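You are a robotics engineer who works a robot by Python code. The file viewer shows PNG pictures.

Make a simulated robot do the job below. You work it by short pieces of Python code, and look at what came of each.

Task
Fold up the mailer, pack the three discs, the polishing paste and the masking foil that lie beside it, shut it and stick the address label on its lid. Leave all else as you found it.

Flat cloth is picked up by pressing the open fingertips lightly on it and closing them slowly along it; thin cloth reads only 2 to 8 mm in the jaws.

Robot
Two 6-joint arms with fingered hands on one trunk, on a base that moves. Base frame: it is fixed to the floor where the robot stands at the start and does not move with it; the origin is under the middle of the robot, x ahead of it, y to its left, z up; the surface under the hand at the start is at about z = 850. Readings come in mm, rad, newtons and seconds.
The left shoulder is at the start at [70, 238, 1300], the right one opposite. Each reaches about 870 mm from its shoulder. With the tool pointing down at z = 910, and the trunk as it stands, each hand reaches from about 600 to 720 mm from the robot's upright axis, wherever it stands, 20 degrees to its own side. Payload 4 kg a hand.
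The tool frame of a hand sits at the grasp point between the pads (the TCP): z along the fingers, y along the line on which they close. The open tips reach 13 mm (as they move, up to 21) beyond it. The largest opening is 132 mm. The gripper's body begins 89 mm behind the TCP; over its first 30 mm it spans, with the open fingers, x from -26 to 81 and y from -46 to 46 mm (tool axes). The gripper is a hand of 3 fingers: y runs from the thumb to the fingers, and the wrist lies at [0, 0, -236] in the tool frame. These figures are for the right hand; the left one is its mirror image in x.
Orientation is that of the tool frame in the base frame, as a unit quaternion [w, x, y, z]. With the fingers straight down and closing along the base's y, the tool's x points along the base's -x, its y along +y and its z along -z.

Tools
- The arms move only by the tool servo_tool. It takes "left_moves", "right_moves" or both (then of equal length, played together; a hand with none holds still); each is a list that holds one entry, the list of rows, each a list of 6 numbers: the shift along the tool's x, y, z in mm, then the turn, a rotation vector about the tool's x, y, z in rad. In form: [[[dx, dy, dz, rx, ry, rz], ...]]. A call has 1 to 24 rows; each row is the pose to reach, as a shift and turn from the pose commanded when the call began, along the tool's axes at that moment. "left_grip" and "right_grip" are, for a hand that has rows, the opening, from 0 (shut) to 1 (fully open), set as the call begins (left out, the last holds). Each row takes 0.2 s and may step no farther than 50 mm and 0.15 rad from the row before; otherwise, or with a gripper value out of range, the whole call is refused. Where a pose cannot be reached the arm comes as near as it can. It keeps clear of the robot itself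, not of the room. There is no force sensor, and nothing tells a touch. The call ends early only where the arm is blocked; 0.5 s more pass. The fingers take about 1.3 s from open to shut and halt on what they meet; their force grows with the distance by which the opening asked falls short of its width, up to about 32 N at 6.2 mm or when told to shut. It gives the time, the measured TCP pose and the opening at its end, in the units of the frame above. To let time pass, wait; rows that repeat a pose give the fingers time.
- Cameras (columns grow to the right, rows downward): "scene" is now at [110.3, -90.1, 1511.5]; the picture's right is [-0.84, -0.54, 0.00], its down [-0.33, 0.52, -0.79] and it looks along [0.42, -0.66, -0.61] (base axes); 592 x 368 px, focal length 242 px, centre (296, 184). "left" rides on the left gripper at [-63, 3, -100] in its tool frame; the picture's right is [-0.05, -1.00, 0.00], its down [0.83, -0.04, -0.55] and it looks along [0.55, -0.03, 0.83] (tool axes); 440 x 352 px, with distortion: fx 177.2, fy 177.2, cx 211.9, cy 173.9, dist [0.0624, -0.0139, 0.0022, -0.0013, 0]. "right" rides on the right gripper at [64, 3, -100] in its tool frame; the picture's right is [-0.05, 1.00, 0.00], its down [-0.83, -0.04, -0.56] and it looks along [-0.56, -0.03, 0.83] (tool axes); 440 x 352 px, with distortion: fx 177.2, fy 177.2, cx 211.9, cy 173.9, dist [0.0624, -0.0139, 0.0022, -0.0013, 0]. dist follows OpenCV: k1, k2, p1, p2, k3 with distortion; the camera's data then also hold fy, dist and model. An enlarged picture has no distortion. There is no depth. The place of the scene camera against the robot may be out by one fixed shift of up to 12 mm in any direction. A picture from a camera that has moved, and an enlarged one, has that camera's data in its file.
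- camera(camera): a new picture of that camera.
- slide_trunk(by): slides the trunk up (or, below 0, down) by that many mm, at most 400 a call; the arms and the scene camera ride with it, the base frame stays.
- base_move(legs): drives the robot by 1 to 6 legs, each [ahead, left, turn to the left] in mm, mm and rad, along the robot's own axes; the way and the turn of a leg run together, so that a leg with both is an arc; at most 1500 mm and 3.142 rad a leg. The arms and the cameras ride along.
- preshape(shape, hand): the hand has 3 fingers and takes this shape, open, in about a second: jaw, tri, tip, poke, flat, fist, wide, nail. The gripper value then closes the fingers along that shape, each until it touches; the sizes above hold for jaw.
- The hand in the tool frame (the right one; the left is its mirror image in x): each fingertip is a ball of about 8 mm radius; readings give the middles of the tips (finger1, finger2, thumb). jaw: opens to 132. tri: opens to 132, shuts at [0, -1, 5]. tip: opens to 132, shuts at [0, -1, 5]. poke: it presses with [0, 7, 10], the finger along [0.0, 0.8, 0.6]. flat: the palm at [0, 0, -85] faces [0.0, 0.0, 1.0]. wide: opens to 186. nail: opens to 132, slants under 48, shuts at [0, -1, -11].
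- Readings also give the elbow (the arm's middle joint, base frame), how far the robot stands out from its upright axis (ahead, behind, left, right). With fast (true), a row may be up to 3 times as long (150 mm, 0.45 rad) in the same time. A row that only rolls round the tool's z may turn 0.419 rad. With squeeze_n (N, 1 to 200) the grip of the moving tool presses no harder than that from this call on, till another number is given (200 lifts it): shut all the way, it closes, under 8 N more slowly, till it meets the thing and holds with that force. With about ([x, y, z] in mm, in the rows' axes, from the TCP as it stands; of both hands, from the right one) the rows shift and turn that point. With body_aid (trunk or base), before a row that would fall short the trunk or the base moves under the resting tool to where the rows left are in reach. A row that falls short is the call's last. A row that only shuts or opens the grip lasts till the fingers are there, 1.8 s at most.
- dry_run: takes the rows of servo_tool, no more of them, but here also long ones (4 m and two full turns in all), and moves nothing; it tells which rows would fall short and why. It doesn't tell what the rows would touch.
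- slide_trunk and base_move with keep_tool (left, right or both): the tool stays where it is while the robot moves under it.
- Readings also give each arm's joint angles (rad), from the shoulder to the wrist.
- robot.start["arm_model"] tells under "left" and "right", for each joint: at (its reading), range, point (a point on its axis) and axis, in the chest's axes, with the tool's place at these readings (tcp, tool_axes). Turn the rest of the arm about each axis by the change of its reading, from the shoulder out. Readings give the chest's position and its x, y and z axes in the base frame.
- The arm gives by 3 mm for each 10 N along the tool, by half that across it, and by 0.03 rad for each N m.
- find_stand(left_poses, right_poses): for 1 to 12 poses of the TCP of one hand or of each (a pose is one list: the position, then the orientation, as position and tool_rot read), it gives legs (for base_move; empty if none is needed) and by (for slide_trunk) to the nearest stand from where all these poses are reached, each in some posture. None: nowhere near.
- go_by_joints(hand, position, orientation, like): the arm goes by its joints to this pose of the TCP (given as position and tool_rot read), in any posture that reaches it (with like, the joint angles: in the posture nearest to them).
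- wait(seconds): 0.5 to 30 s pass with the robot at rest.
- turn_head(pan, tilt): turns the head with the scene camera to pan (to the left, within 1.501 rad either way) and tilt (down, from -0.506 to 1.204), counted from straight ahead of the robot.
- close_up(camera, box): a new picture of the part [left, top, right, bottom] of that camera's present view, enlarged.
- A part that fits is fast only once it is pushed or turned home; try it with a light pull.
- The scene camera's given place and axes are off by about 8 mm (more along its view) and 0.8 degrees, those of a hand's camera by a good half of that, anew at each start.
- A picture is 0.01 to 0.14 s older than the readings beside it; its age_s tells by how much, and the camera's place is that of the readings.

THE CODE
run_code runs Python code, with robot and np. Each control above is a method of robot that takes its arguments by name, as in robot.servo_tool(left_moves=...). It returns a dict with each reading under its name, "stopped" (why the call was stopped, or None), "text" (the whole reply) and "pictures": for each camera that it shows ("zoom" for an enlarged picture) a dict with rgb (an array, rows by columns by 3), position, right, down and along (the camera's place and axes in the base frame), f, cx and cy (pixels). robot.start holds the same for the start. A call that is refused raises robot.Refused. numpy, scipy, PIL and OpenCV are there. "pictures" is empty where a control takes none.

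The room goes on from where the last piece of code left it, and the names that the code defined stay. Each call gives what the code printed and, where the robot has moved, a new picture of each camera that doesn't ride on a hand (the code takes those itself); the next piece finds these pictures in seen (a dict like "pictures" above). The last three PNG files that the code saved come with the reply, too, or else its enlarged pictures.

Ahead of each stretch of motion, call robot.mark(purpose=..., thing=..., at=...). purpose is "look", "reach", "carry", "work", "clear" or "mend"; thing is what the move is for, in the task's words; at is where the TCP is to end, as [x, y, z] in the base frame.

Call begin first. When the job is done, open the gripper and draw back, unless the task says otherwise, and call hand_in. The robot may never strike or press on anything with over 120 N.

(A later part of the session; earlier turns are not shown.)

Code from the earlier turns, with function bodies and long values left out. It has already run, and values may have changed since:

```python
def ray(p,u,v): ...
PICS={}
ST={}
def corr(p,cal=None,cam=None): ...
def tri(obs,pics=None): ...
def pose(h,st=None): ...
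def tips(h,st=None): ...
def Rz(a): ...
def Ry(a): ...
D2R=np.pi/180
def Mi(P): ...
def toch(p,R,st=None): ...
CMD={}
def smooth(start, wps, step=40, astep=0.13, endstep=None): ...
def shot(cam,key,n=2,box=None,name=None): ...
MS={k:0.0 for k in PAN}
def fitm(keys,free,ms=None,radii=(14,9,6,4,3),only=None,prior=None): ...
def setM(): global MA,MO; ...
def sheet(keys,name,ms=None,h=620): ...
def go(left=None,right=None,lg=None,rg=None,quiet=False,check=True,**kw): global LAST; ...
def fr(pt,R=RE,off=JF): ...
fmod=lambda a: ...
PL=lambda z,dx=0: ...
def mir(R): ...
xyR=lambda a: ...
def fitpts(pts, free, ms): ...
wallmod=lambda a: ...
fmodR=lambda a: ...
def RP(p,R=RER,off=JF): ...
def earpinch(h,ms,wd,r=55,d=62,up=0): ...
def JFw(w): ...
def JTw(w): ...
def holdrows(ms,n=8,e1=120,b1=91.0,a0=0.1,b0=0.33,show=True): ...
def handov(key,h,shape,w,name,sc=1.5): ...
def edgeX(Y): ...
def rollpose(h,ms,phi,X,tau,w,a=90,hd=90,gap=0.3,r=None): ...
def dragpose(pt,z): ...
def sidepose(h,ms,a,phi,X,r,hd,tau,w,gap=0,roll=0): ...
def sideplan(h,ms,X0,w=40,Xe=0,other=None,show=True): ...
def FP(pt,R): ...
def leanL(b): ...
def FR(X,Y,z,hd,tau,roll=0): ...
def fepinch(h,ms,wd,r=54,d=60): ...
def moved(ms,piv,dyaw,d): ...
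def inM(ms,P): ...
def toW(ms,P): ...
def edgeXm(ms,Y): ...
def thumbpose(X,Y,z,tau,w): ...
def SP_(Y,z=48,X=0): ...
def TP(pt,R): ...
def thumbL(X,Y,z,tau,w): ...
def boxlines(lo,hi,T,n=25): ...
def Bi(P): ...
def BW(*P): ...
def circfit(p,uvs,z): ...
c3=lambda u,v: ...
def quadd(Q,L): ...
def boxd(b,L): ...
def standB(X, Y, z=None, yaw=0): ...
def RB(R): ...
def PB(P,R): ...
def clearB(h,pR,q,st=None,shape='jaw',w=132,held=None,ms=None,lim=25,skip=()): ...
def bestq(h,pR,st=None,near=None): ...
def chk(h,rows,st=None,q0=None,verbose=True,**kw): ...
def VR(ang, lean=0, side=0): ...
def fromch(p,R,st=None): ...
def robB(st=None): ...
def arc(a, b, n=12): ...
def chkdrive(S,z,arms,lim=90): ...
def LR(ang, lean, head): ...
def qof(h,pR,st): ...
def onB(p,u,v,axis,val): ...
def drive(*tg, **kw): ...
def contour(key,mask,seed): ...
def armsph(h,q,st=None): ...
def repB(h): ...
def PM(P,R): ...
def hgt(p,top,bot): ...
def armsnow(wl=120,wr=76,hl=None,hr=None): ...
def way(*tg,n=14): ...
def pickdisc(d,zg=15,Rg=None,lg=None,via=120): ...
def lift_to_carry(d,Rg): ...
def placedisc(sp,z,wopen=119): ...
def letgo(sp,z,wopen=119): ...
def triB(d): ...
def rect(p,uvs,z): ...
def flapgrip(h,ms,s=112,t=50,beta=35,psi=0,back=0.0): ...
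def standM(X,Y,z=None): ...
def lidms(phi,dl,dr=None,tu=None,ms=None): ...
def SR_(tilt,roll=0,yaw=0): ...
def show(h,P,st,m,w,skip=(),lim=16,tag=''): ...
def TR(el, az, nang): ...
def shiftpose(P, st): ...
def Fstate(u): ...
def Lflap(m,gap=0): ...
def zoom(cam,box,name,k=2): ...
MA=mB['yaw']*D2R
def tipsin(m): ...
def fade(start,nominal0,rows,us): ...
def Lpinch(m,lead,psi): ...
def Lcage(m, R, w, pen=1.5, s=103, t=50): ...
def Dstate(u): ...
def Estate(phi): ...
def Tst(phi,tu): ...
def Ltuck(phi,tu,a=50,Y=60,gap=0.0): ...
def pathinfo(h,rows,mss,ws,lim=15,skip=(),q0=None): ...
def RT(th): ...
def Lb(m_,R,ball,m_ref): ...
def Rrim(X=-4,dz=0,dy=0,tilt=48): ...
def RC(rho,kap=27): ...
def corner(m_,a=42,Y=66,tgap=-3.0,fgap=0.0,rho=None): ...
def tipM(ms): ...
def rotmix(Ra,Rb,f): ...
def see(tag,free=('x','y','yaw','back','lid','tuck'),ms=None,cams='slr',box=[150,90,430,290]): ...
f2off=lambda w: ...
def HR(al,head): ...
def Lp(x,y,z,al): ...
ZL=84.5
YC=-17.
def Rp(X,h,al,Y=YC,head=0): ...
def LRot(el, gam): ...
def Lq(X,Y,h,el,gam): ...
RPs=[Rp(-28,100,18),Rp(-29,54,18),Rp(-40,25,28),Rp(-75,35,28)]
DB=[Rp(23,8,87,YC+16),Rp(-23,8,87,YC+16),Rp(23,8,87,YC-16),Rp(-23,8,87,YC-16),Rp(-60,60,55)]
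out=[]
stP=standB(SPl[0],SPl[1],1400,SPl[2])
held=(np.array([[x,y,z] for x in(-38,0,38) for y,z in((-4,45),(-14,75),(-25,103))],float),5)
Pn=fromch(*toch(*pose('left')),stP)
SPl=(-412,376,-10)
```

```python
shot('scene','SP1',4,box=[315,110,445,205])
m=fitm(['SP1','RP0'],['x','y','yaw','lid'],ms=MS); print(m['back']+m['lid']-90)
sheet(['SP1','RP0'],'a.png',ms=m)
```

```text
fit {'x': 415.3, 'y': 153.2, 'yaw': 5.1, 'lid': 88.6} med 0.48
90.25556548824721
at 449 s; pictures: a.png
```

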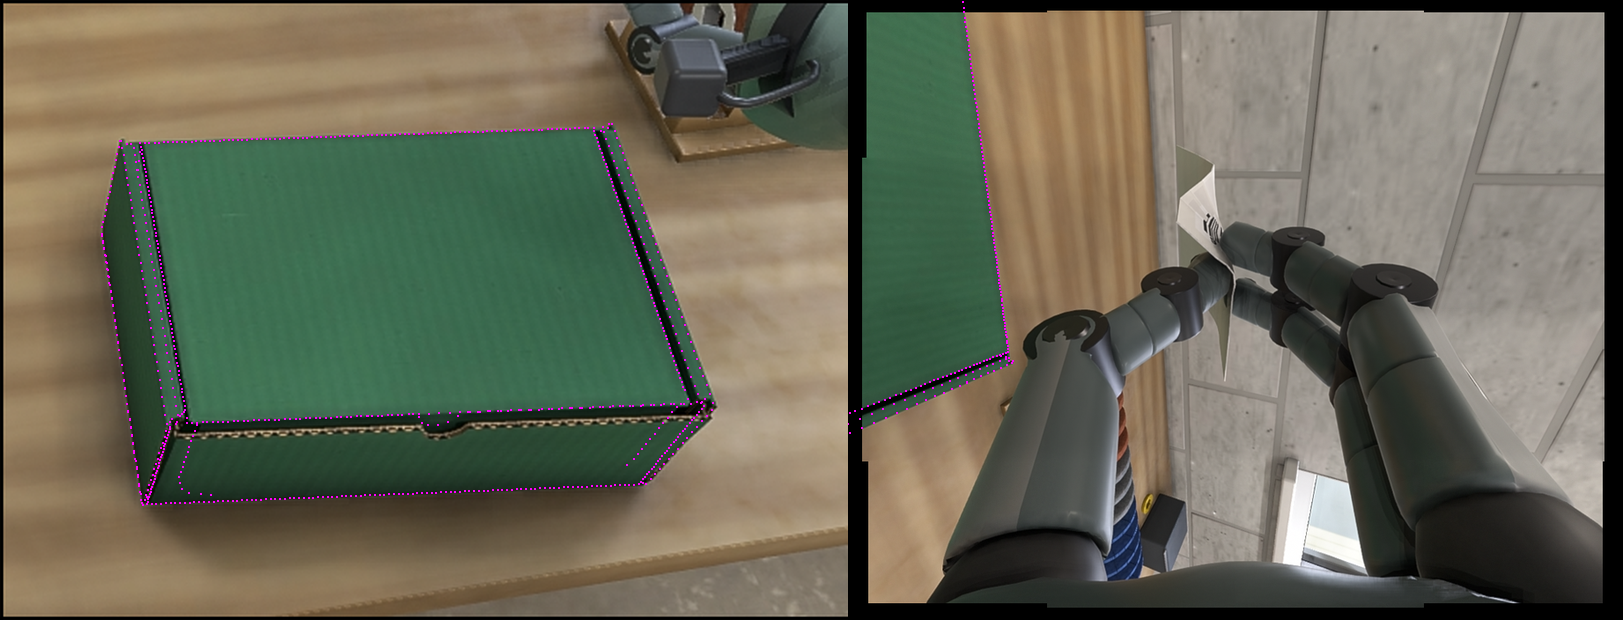

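View /workdir/runs/start0/a.png

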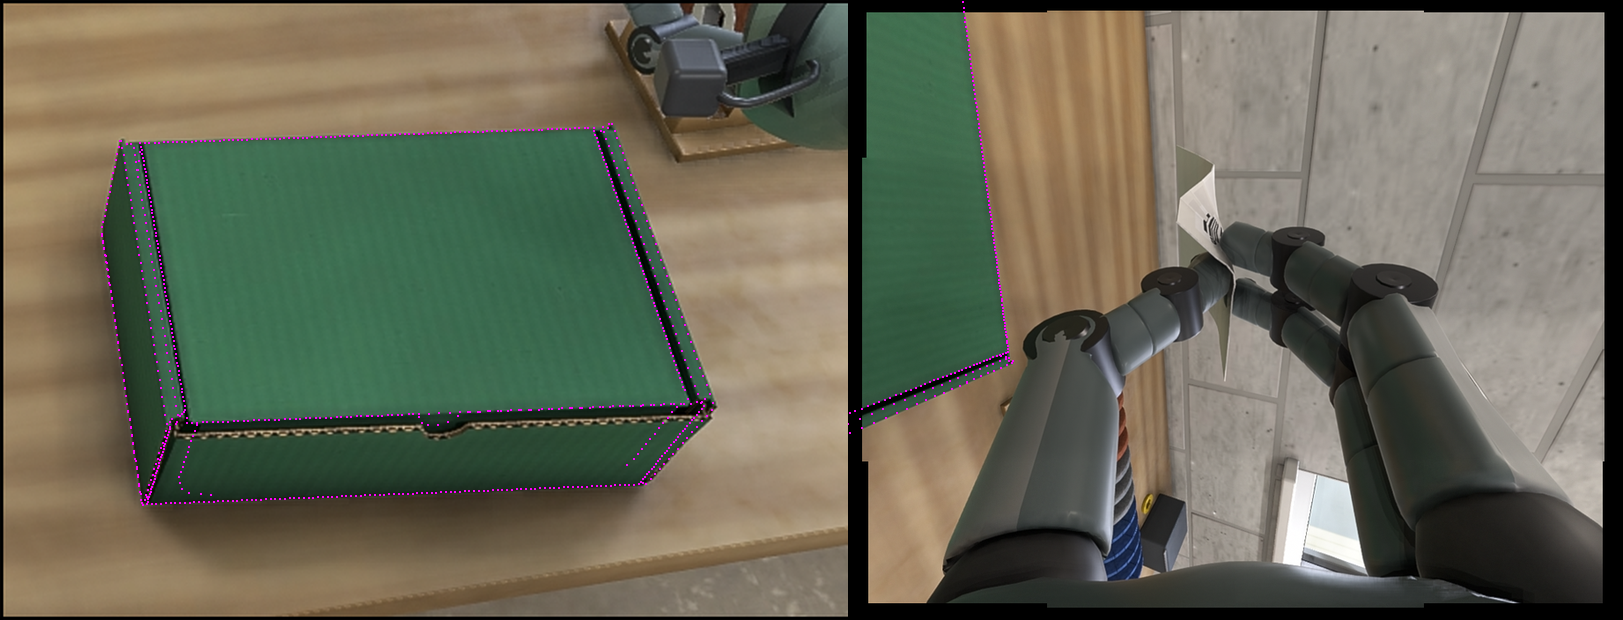

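```python
MS.update({k:m[k] for k in ('x','y','yaw','lid')}); setM()
YP=-14.
A0=Rp(-27,66,18,YP)
rows=smooth(CMD['right'],[Rp(-20,120,18,YP-4,4),A0],step=30); chk('right',rows,w=1,lim=40,held=held)
robot.mark(purpose='carry',thing='address label',at=[float(x) for x in Rp(-40,26,28,YP)[0]])
go(right=rows)
q=shot('right','RP2',3,name='a.png')
q=shot('scene','SP2',6,box=[325,105,445,200],name='b.png')
q=shot('left','LP2',4,box=[130,0,330,160],name='c.png')
```

```text
right rows 6 err 0.0 min margin 0.35 at 5 [-0.18  0.21  0.    1.81  0.21 -0.37 -0.  ] max step 0.18 end [-0.18  0.21  0.    1.81  0.21 -0.37 -0.  ]
    [(6.5, 'held', 'lid', 5), (25.4, 'held', 'back', 5), (31.4, 'thm', 'front', 5), (32.2, 'thm', 'tuck', 5)]
right t 450.5 M pos [-29.8 -12.2 150.8] err [ 1.   1.8 -0.9] rot err [-0.003, 0.001, -0.002] w 0.0 tips [[-24.2, -1.1, 154.4], [-23.1, -24.4, 154.0], [-29.7, -12.9, 142.1]]
at 450 s; pictures: scene, a.png, b.png, c.png
```

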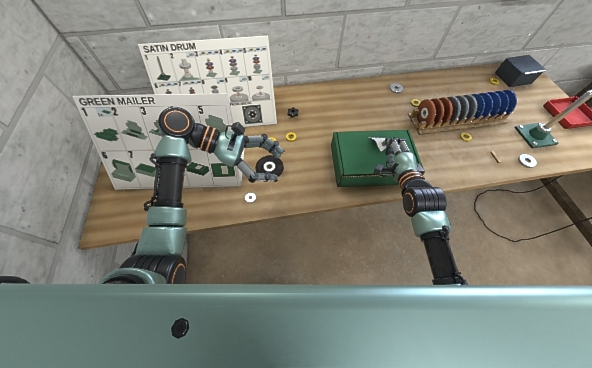

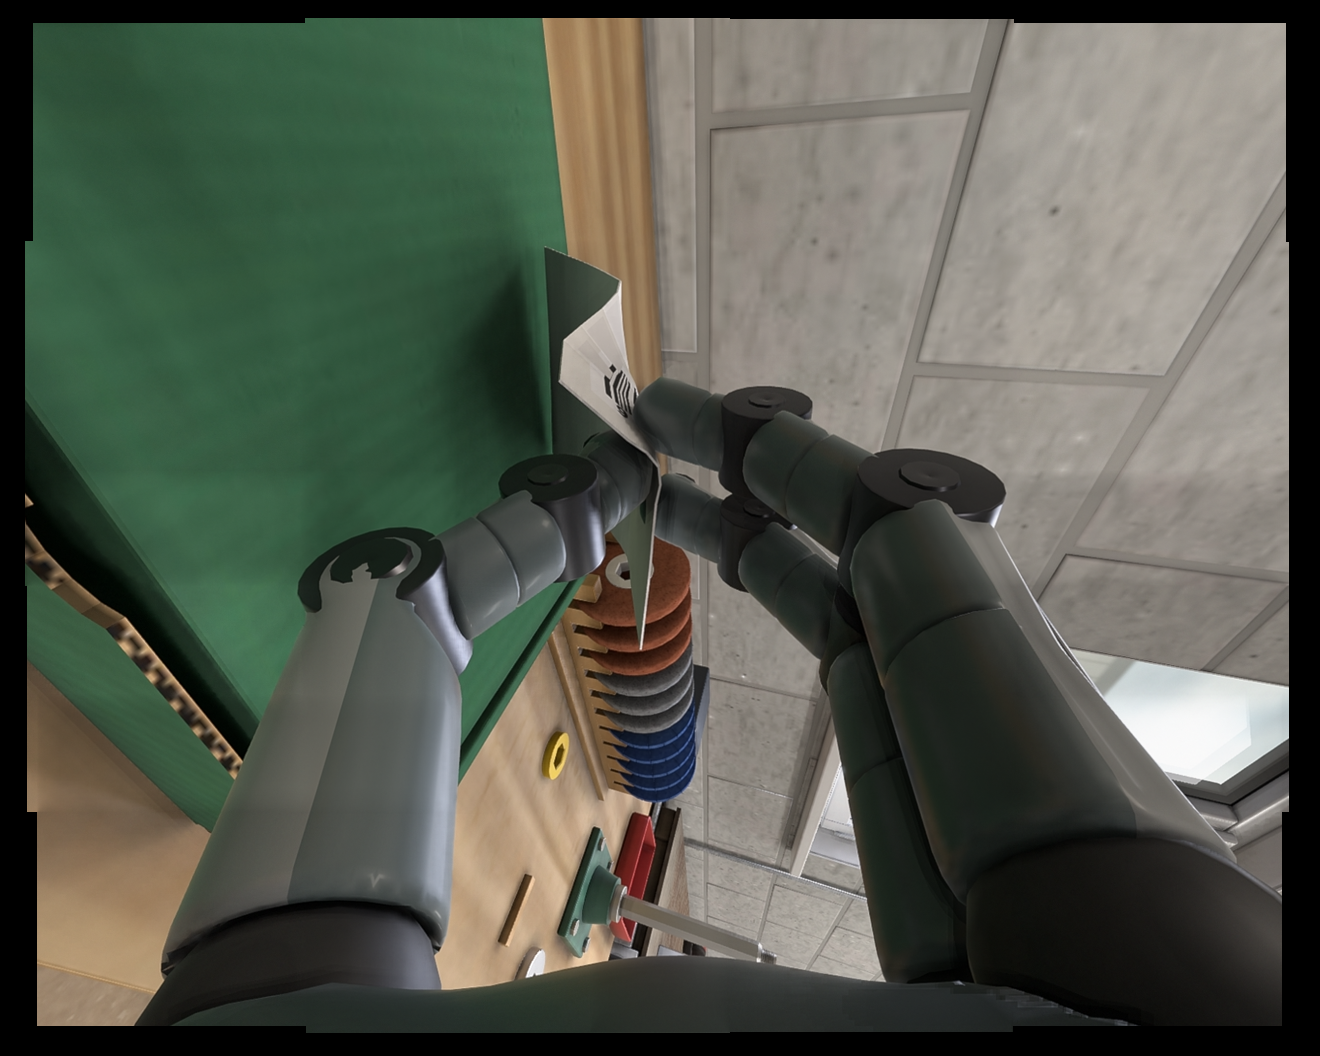

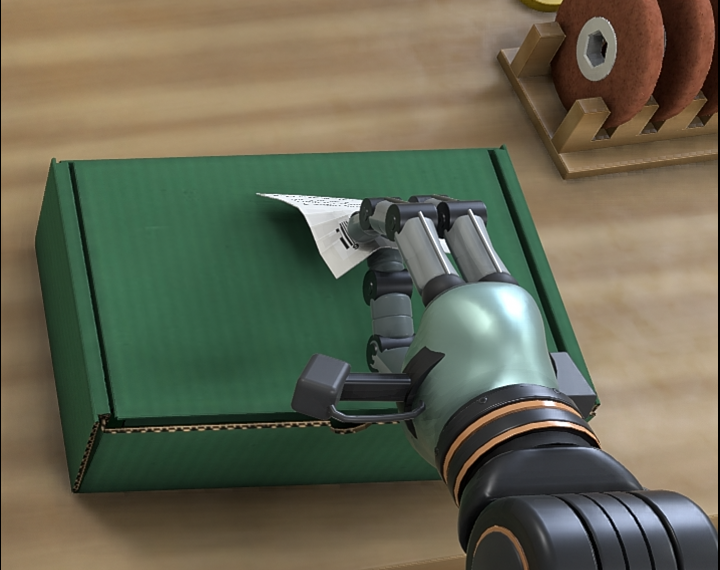

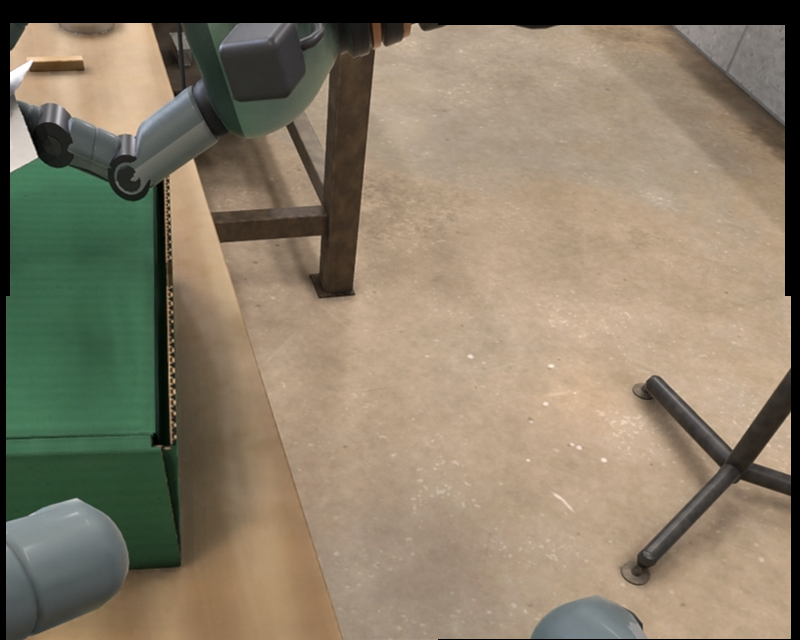

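```python
q=shot('left','LP2',6,box=[70,0,200,110],name='a.png')
X,e=tri({'RP2':(545,247),'SP2':(256,193)}); print(Mi(X).round(1),e)
X,e=tri({'RP2':(559,381),'SP2':(336,280)}); print(Mi(X).round(1),e)
```

```text
[55.7 22.2 87.3] [1.3, 1.3]
[-43.   13.1 136.9] [1.0, 1.0]
at 450 s; pictures: a.png
```

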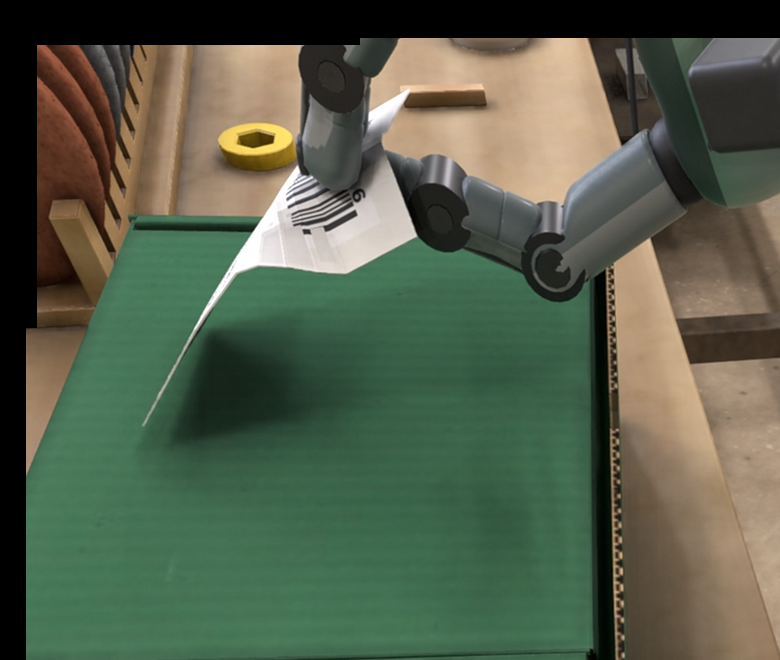

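```python
rows=[Rp(X,h,al,YP-1) for X,h,al in [(-28,60,18.5),(-32.5,52,20),(-37,43,22.5),(-40.3,35,25),(-42.3,28,28)]]
chk('right',rows,w=1,lim=20)
go(right=rows)
def lab(tag):
    shot('right','R'+tag,3,name='a.png'); shot('scene','S'+tag,6,box=[325,105,445,200],name='b.png'); shot('left','L'+tag,6,box=[70,0,200,110],name='c.png')
lab('P3')
```

```text
right rows 5 err 0.0 min margin 0.35 at 0 [-0.19  0.21  0.    1.8   0.22 -0.36 -0.01] max step 0.07 end [-0.18  0.22  0.    1.81  0.21 -0.54  0.  ]
    [(7.6, 'thm', 'front', 4), (8.0, 'thm', 'lid', 4), (8.4, 'thm', 'tuck', 4)]
right t 452.5 M pos [-42.5 -13.4 114.1] err [ 3.3  1.6 -0.3] rot err [-0.002, -0.004, -0.003] w 0.0 tips [[-36.3, -2.3, 116.7], [-35.3, -25.6, 116.1], [-43.8, -14.0, 105.5]]
at 453 s; pictures: scene, a.png, b.png, c.png
```

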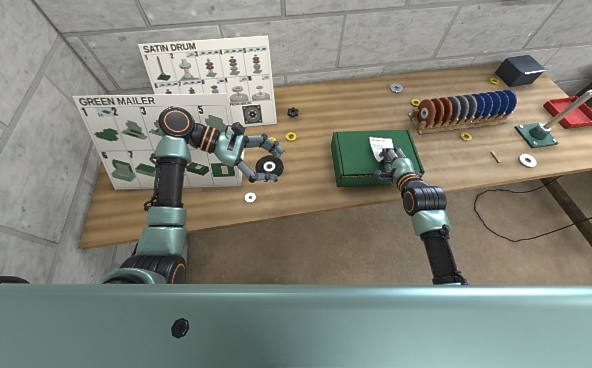

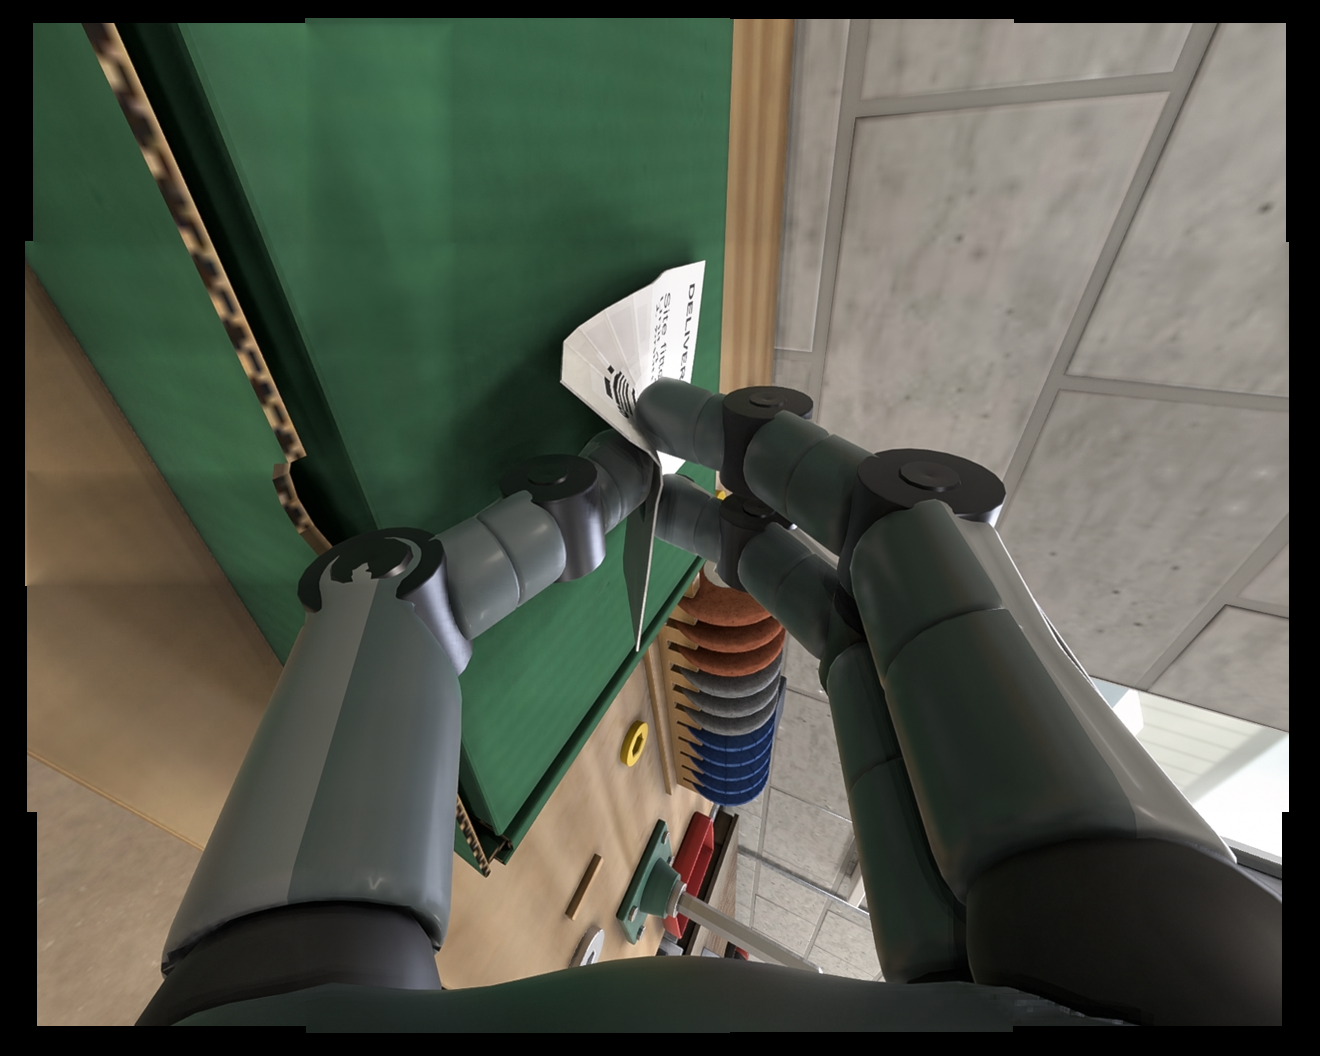

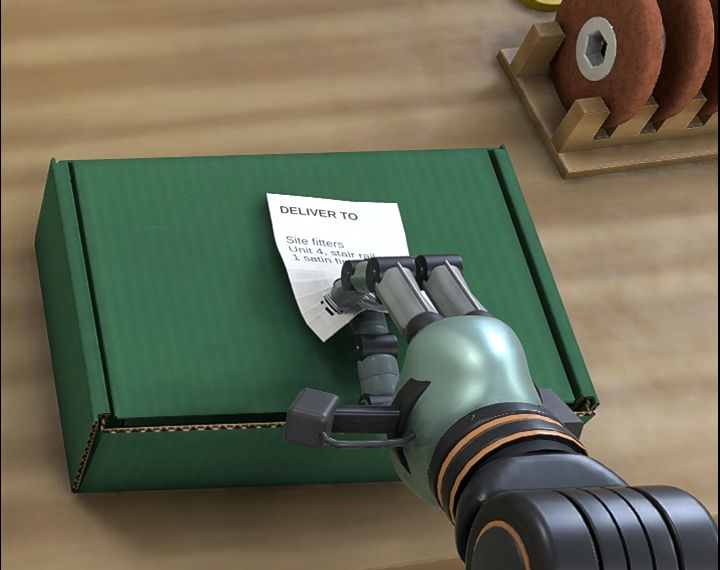

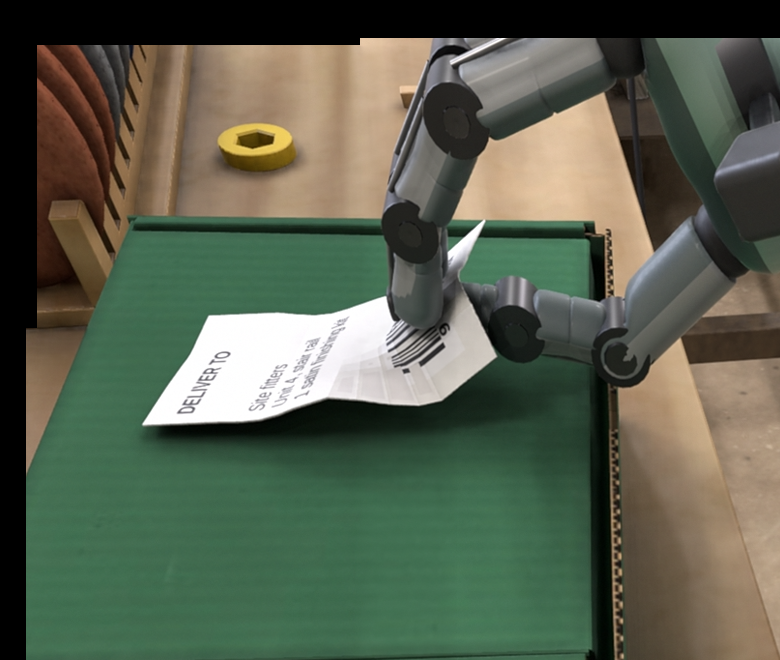

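```python
def tM(d):
    X,e=tri(d); print(Mi(X).round(1),e); return Mi(X)
tM({'RP3':(705,261),'SP3':(267,193),'LP3':(143,425)})
tM({'SP3':(267,193),'LP3':(143,425)})
tM({'SP3':(397,203),'LP3':(210,316)})
tM({'RP3':(560,381),'SP3':(324,342),'LP3':(497,356)})
tM({'RP3':(638,652),'LP3':(485,220)})
tM({'RP3':(663,270),'SP3':(276,245),'LP3':(260,421)})
# lid corners for reference
tM({'SP3':(489,151),'LP3':(135,230)}); tM({'SP3':(57,162),'LP3':(131,217)}) if 0 else None
```

```text
[58.  14.1 83.3] [1.6, 1.5, 0.4]
[58.6 12.7 83.1] [0.6, 0.6]
[ 52.  -63.2  78.1] [0.6, 0.6]
[-58.9  12.5 103.1] [1.8, 1.4, 0.5]
[-54.2 -56.7 111.4] [0.3, 0.3]
[19.6 17.4 85.7] [1.8, 1.3, 0.7]
[  90.4 -128.3   76.6] [0.3, 0.3]
at 453 s; pictures: none, as the robot has not moved
```

```python
rows=[Rp(-43,26.5,28.5,YP-3,2.5),Rp(-43.5,24.5,29.5,YP-5.5,5)]
chk('right',rows,w=1,lim=20)
go(right=rows)
lab('P4')
```

```text
right rows 2 err 0.0 min margin 0.39 at 0 [-0.18  0.25  0.    1.8   0.31 -0.54 -0.07] max step 0.12 end [-0.17  0.29  0.    1.79  0.41 -0.56 -0.14]
    [(5.4, 'thm', 'front', 1), (5.8, 'thm', 'lid', 1), (6.2, 'thm', 'tuck', 1)]
right t 453.5 M pos [-45.7 -18.8 109.7] err [ 1.3  1.  -1.3] rot err [-0.002, 0.004, -0.0] w 0.0 tips [[-40.4, -7.2, 112.1], [-37.3, -30.3, 111.4], [-47.3, -19.5, 101.2]]
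at 453 s; pictures: scene, a.png, b.png, c.png
```

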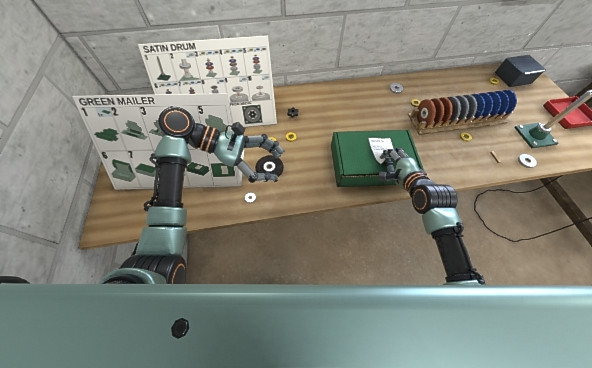

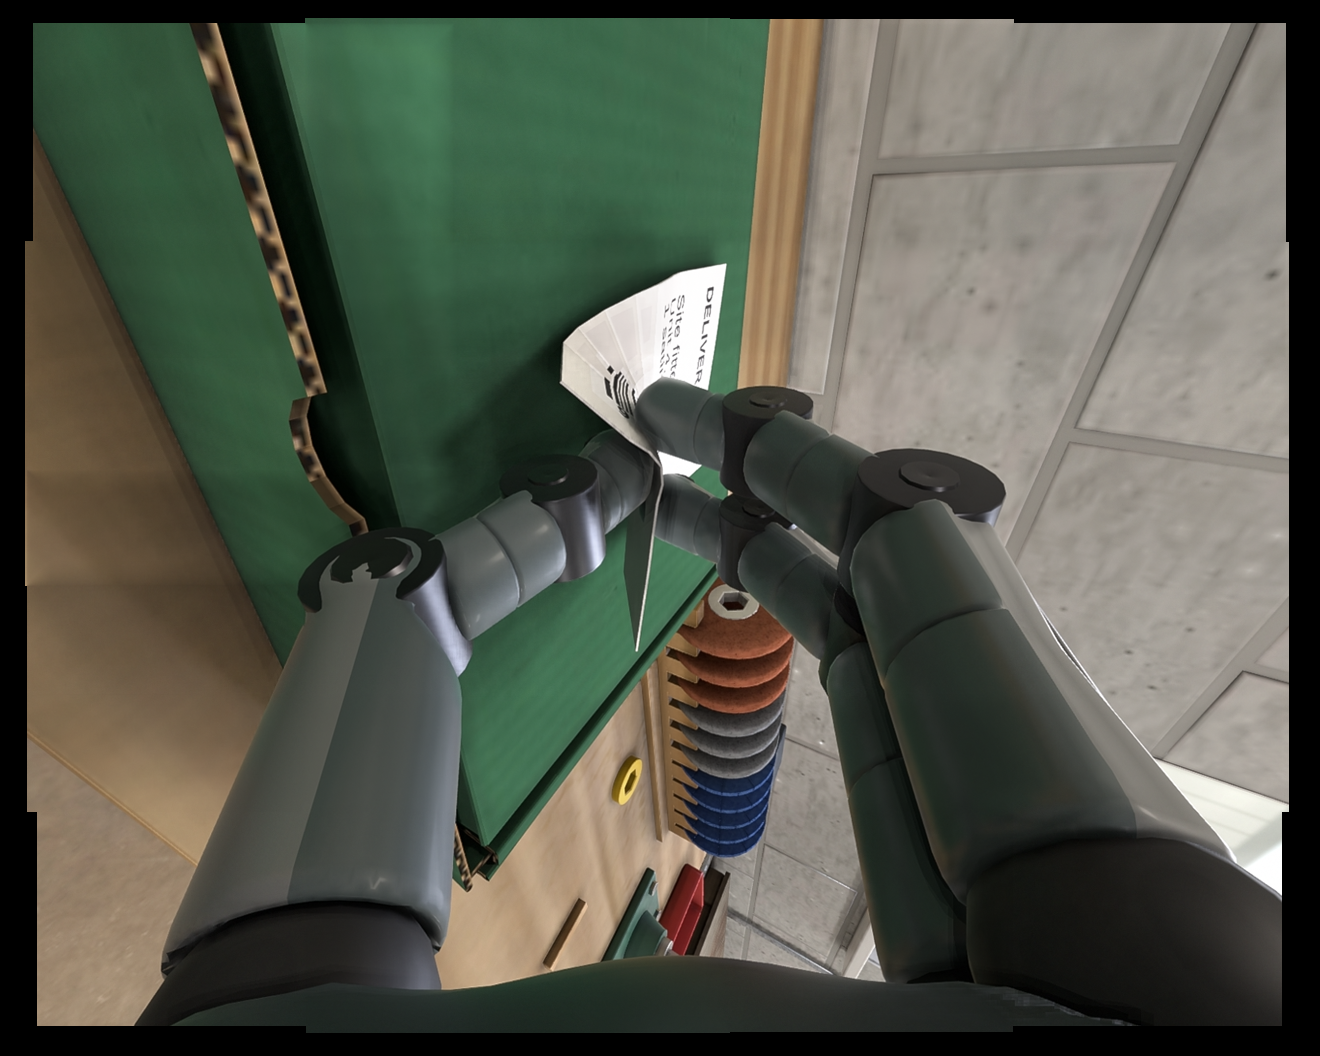

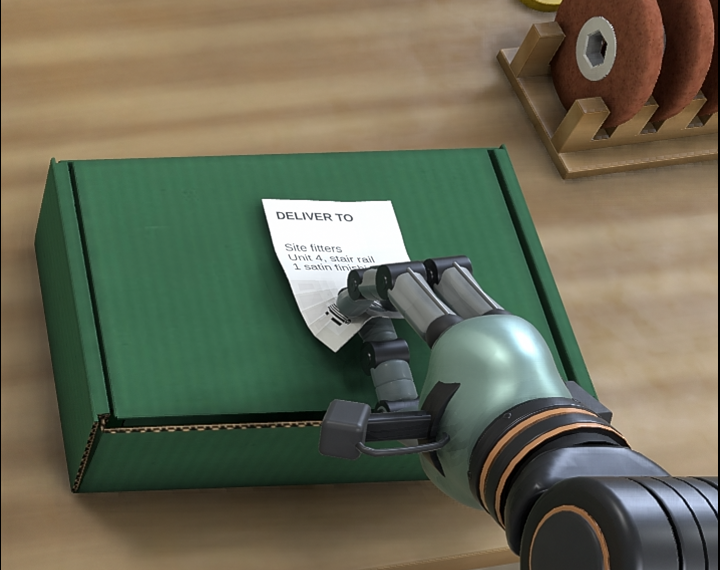

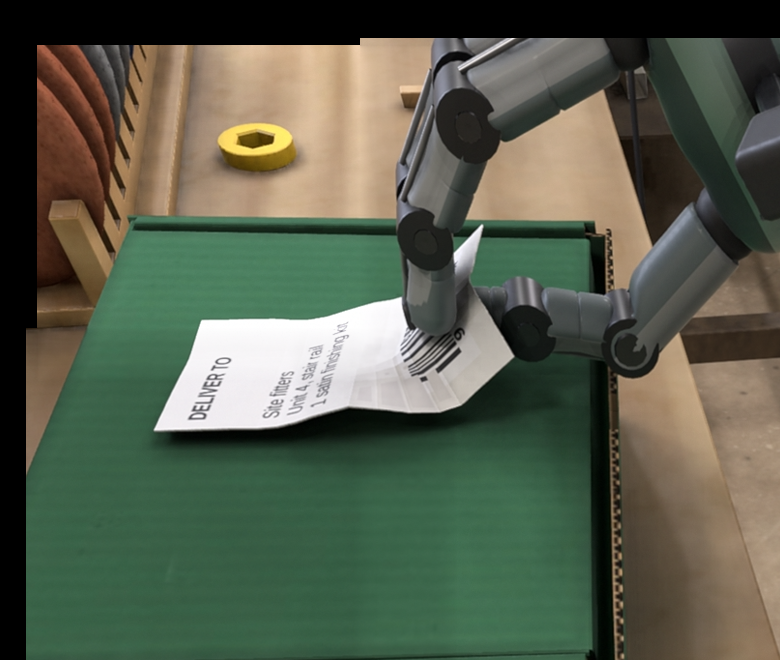

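```python
rows=[Rp(-44,26.5,29.5,YP-5.5,5),Rp(-50,26.5,30,YP-6,5),Rp(-62,27,31,YP-6.5,4.5),Rp(-73,30,33,YP-7,4),Rp(-78,40,37,YP-7,3)]
for r_ in rows: print(clearB('right',r_,np.array(ST['right_joint angles']),w=14,lim=12)[:2])
robot.mark(purpose='clear',thing='address label',at=[float(x) for x in rows[-1][0]])
go(right=rows,rg=14/132)
lab('P5')
```

```text
[(4.9, 'thtip', 'lid'), (5.0, 'thm', 'front')]
[(5.0, 'thtip', 'lid'), (5.8, 'thm', 'front')]
[(5.7, 'thtip', 'lid'), (6.9, 'thd', 'front')]
[(9.0, 'thtip', 'lid'), (9.5, 'thd', 'front')]
[]
right t 454.9 M pos [-79.5 -20.2 125.9] err [ 1.6  1.  -1. ] rot err [-0.001, -0.001, 0.001] w 18.4 tips [[-67.2, -7.1, 134.6], [-66.3, -31.4, 133.9], [-89.0, -21.4, 107.1]]
at 455 s; pictures: scene, a.png, b.png, c.png
```

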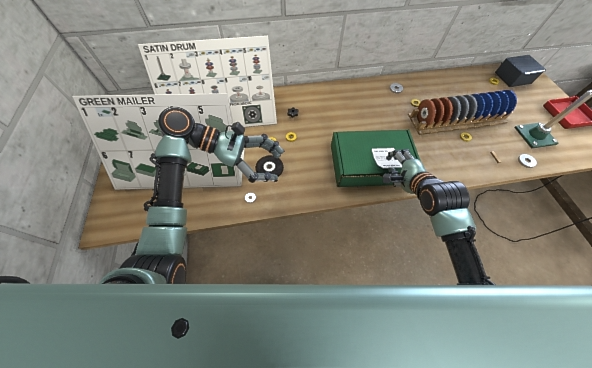

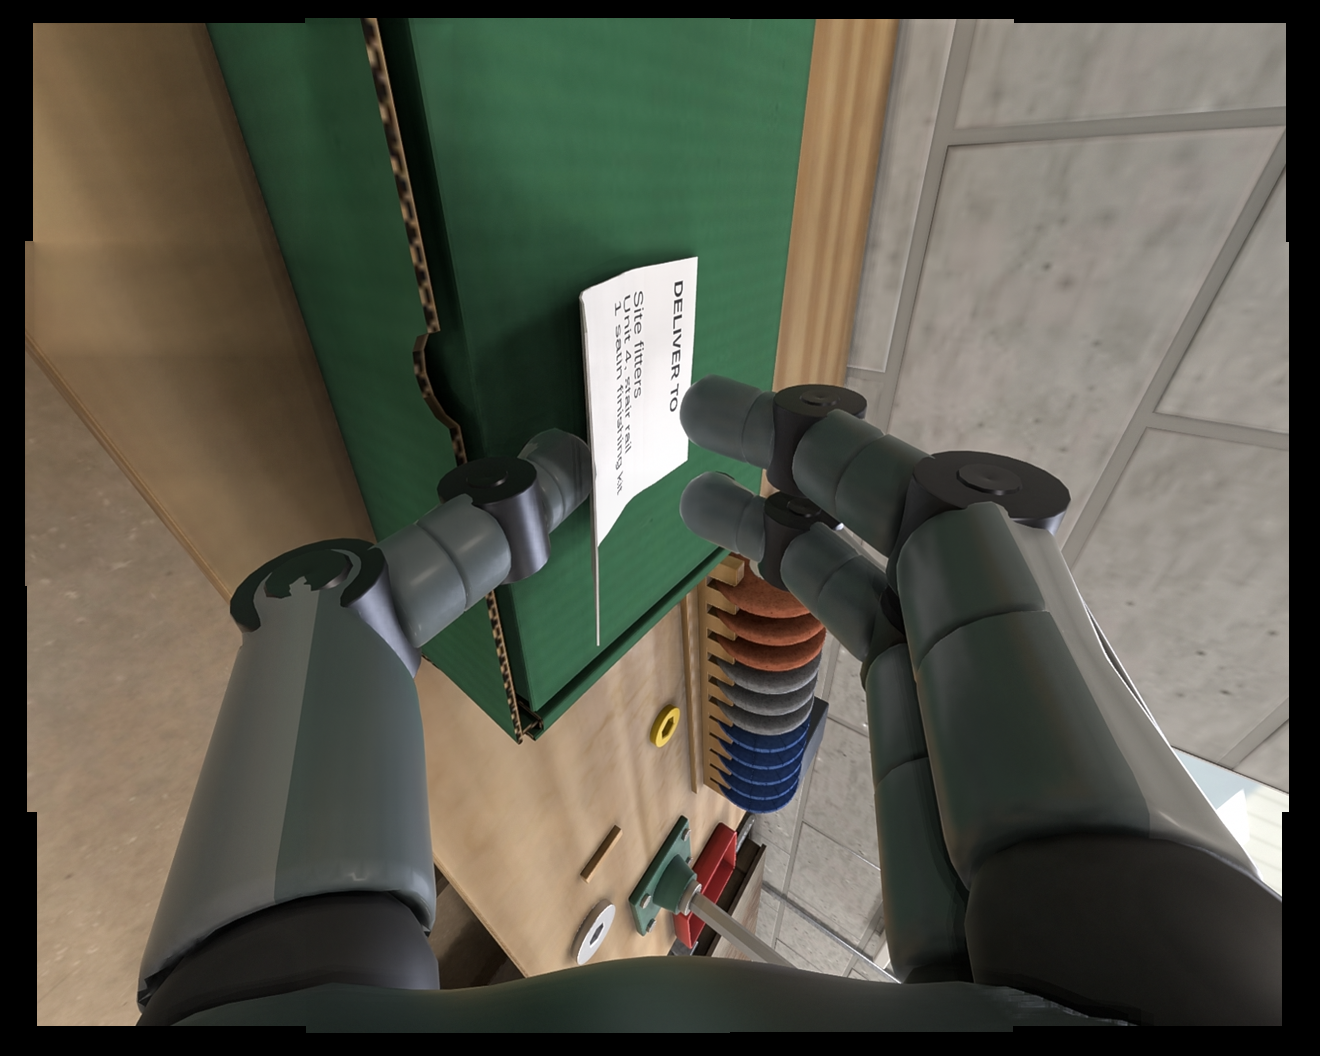

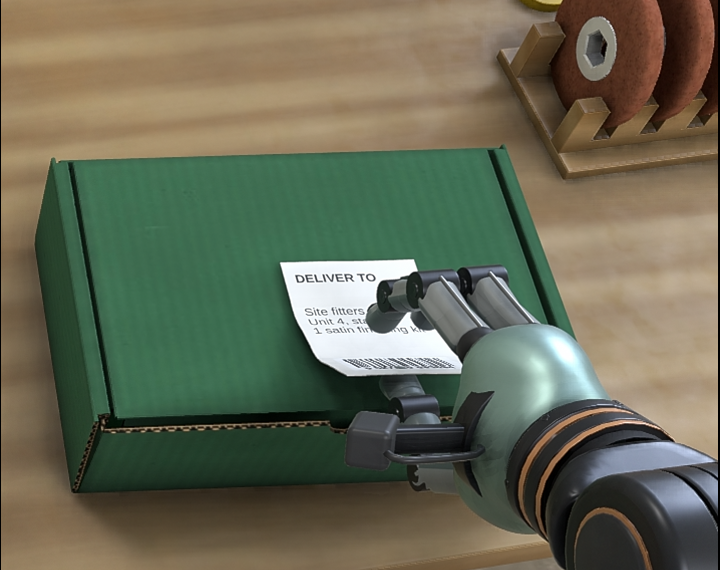

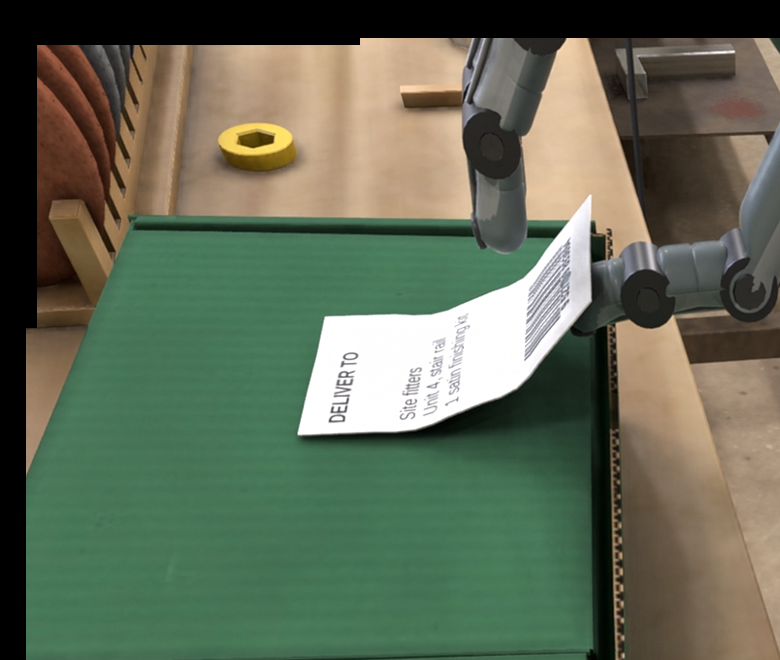

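```python
tM({'RP5':(697,256),'SP5':(280,262),'LP5':(298,436)}); tM({'RP5':(688,461),'SP5':(414,259),'LP5':(325,316)})
tM({'RP5':(598,645),'LP5':(590,195)}); tM({'SP5':(347,376),'LP5':(589,303),'RP5':(581,300)})
Rn=Rz(MA).T@CMD['right'][1]; al0=np.degrees(np.arcsin(-Rn[2,2])); print(al0)
WD=28
def H1pose(X,h1,al,Y,w=WD):
    R=Ry((al-al0)*D2R)@Rn; off=np.array([0,-w/2,4+13.])
    return PM(np.array([X,Y,ZL+h1])-R@off,R)
Pm=pose('right'); H=Mi(Pm[0]+Pm[1]@np.array([0,-9.2,17.])); print('H1 now',H.round(1))
wp=[H1pose(-62,21,42,H[1]),H1pose(-42,19,56,H[1]),H1pose(-32,14,78,H[1]),H1pose(-33,9,100,H[1])]
rows=smooth(CMD['right'],wp,step=25,astep=0.10)
Q=pathinfo('right',rows,MS,[WD],lim=14)
for r_ in rows[-3:]: print(Mi(r_[0]+np.array([[12,WD/2+8.5,5],[-12,WD/2+8.5,5],[0,-WD/2-8.5,4]])@r_[1].T).round(1).tolist())
```

```text
[10.8 15.9 81.1] [1.1, 1.6, 0.7]
[ 11.6 -61.5  79.3] [1.0, 1.1, 0.8]
[-90.2 -63.1 117.1] [0.3, 0.3]
[-91.3  16.7 121.7] [4.2, 1.1, 3.8]
37.0
H1 now [-71.5 -19.8 108.3]
right rows 11 err 0.0 min margin 0.21 at 9 [ 0.71  0.12  0.    1.01  0.13 -1.8  -0.14] max step 0.22 end [ 0.82  0.11  0.    0.79  0.09 -1.8  -0.15]
   0 [-64. -20. 127.] []
   1 [-51. -20. 127.] []
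   2 [-42. -20. 126.] []
   3 [-36. -20. 125.] []
   4 [-30. -20. 123.] []
   5 [-25. -20. 121.] []
   6 [-22. -20. 118.] []
   7 [-20. -20. 116.] []
   8 [-18. -20. 114.] []
   9 [-17. -20. 111.] [(11.5, 'f2tip', 'lid')]
   10 [-16. -20. 108.] [(6.3, 'f2tip', 'lid')]
[[4.1, -7.1, 109.6], [4.9, -31.1, 108.6], [-40.5, -20.6, 108.9]]
[[4.9, -7.1, 104.6], [5.6, -31.1, 103.6], [-39.5, -20.6, 108.4]]
[[4.7, -7.1, 99.6], [5.3, -31.1, 98.4], [-39.1, -20.6, 107.8]]
at 455 s; pictures: none, as the robot has not moved
```

```python
robot.mark(purpose='mend',thing='address label',at=[float(x) for x in rows[-1][0]])
go(right=rows,rg=WD/132)
lab('P6')
```

```text
right t 457.7 M pos [-15.4 -18.  107. ] err [ 0.9  2.  -0.8] rot err [0.003, -0.001, -0.003] w 31.2 tips [[4.4, -5.3, 98.2], [5.1, -29.5, 97.9], [-39.9, -19.1, 107.0]]
at 458 s; pictures: scene, a.png, b.png, c.png
```

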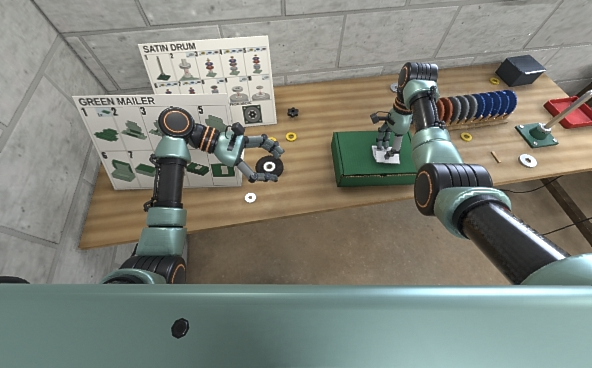

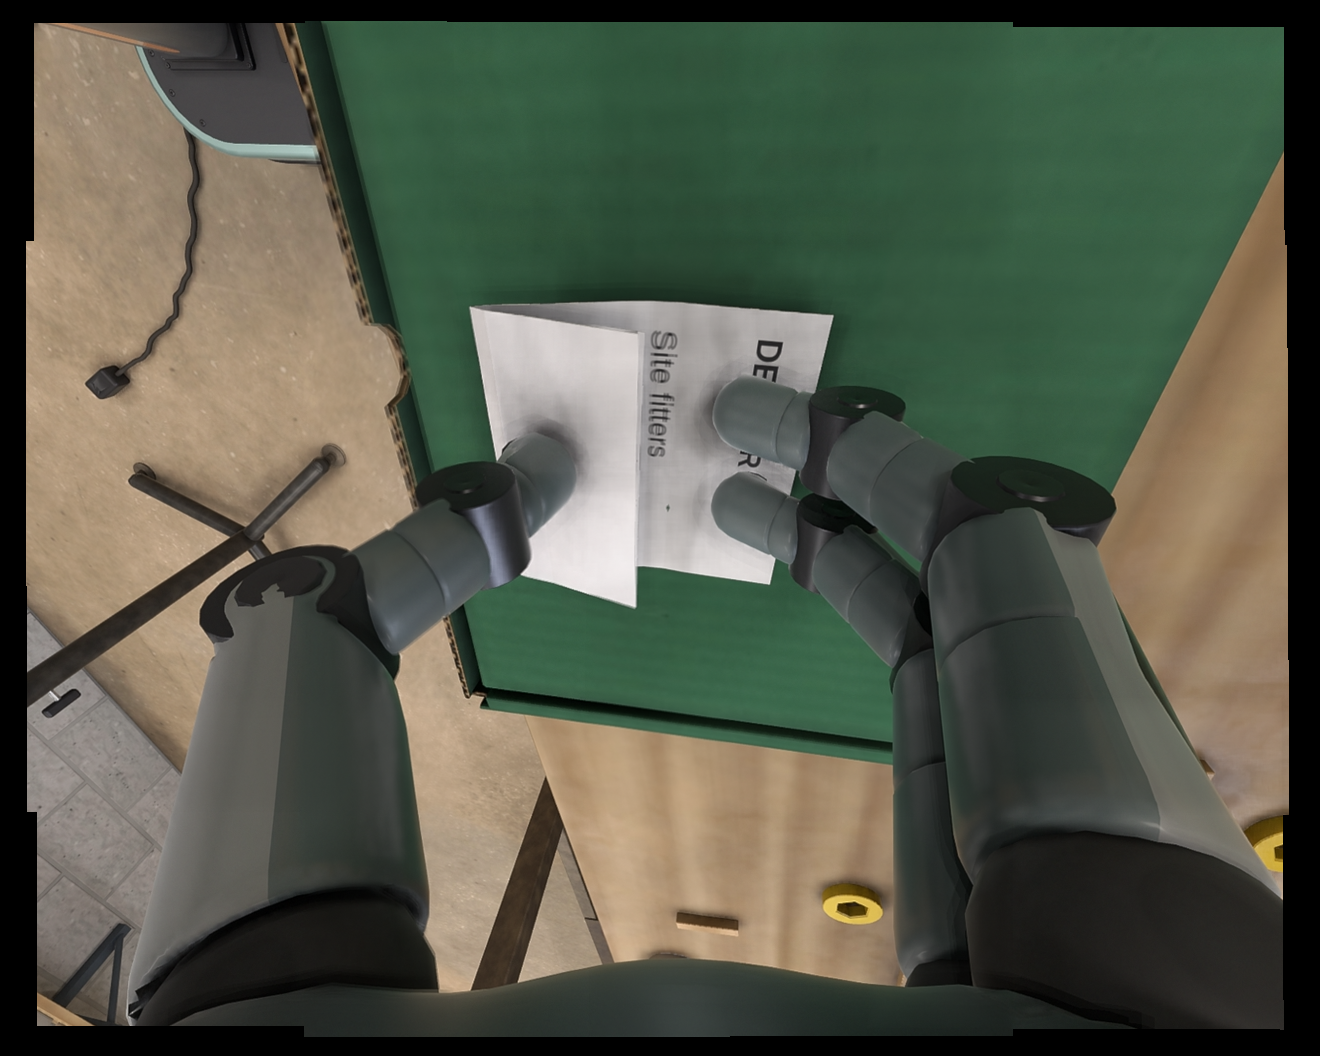

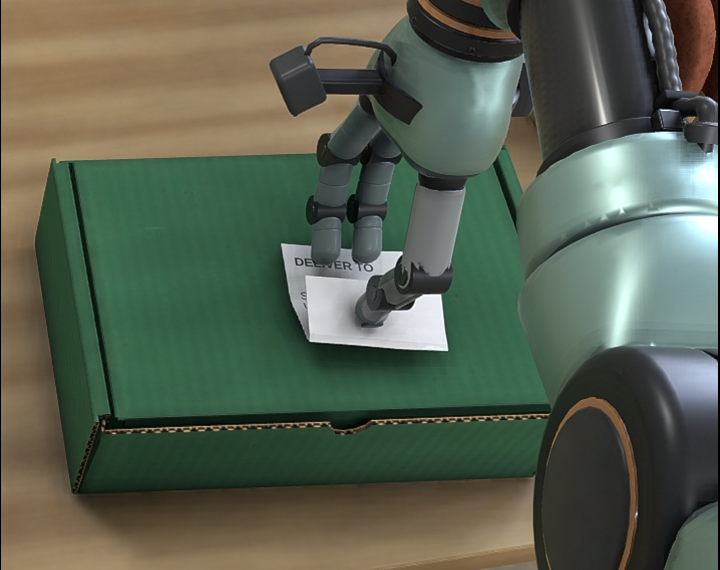

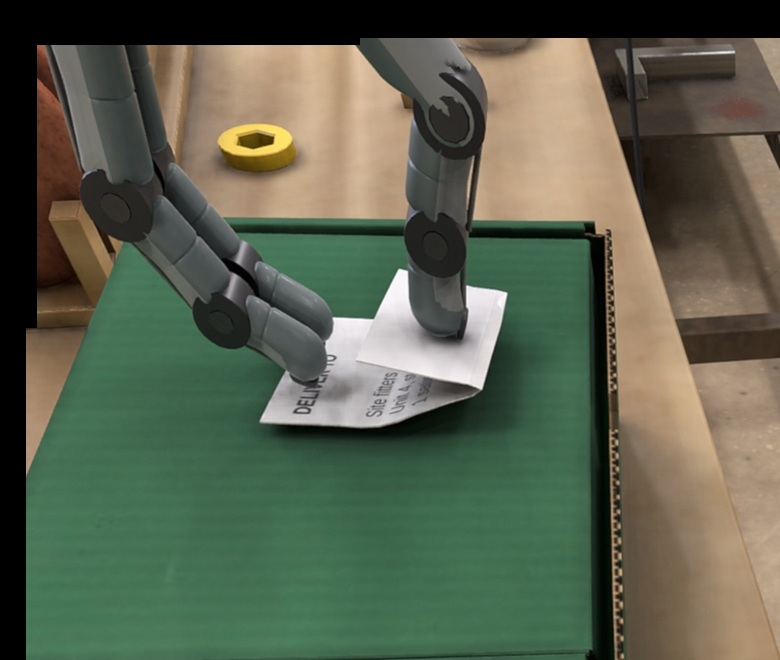

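```python
print('far left');a=tM({'RP6':(833,315),'SP6':(281,243),'LP6':(260,422)})
print('far right');b=tM({'RP6':(769,584),'LP6':(290,318)}) if 0 else None
print('h2 left');c=tM({'RP6':(655,300),'SP6':(289,293),'LP6':(378,428)})
print('h1 left');d=tM({'RP6':(470,307),'SP6':(309,342),'LP6':(483,389)})
print('h1 right');e=tM({'SP6':(447,351),'LP6':(507,292)})
print('near left');f=tM({'RP6':(638,332),'SP6':(306,276),'LP6':(357,361)})
print('near right');g=tM({'RP6':(636,607),'LP6':(399,270)})
print(np.linalg.norm(a-c),np.linalg.norm(c-d),np.linalg.norm(d-f),np.linalg.norm(f-g))
p=corr(PICS['RP6']); 
def onM(key,u,v,z):
    o,d=ray(corr(PICS[key]),u,v); return Mi(o+d*(850+z-o[2])/d[2]).round(1)
print(onM('RP6',833,315,84.5),onM('RP6',769,584,84.5),onM('RP6',655,300,84.5))
print(Mi(tips('right')).round(1))
zoom('right',[145,90,295,210],'a.png',k=2); zoom('left',[105,35,165,80],'b.png',k=2)
```

```text
far left
[20.8 13.7 84.9] [1.2, 1.2, 0.9]
far right
h2 left
[-16.4  17.4  86.4] [1.9, 2.6, 2.3]
h1 left
[-54.3  17.6  98. ] [1.8, 0.7, 2.0]
h1 right
[-56.1 -60.4  87.6] [0.1, 0.1]
near left
[-17.   13.9 104.8] [1.9, 1.5, 2.0]
near right
[-21.2 -62.1  95. ] [1.9, 1.9]
37.489951487022715 39.620868498834504 38.09712896198409 76.82075874125192
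[19.7 13.7 84.5] [ 14.  -59.3  84.5] [-18.6  16.6  84.5]
[[  4.4  -5.3  98.2]
 [  5.1 -29.5  97.9]
 [-39.9 -19.1 107. ]]
at 458 s; pictures: a.png, b.png
```

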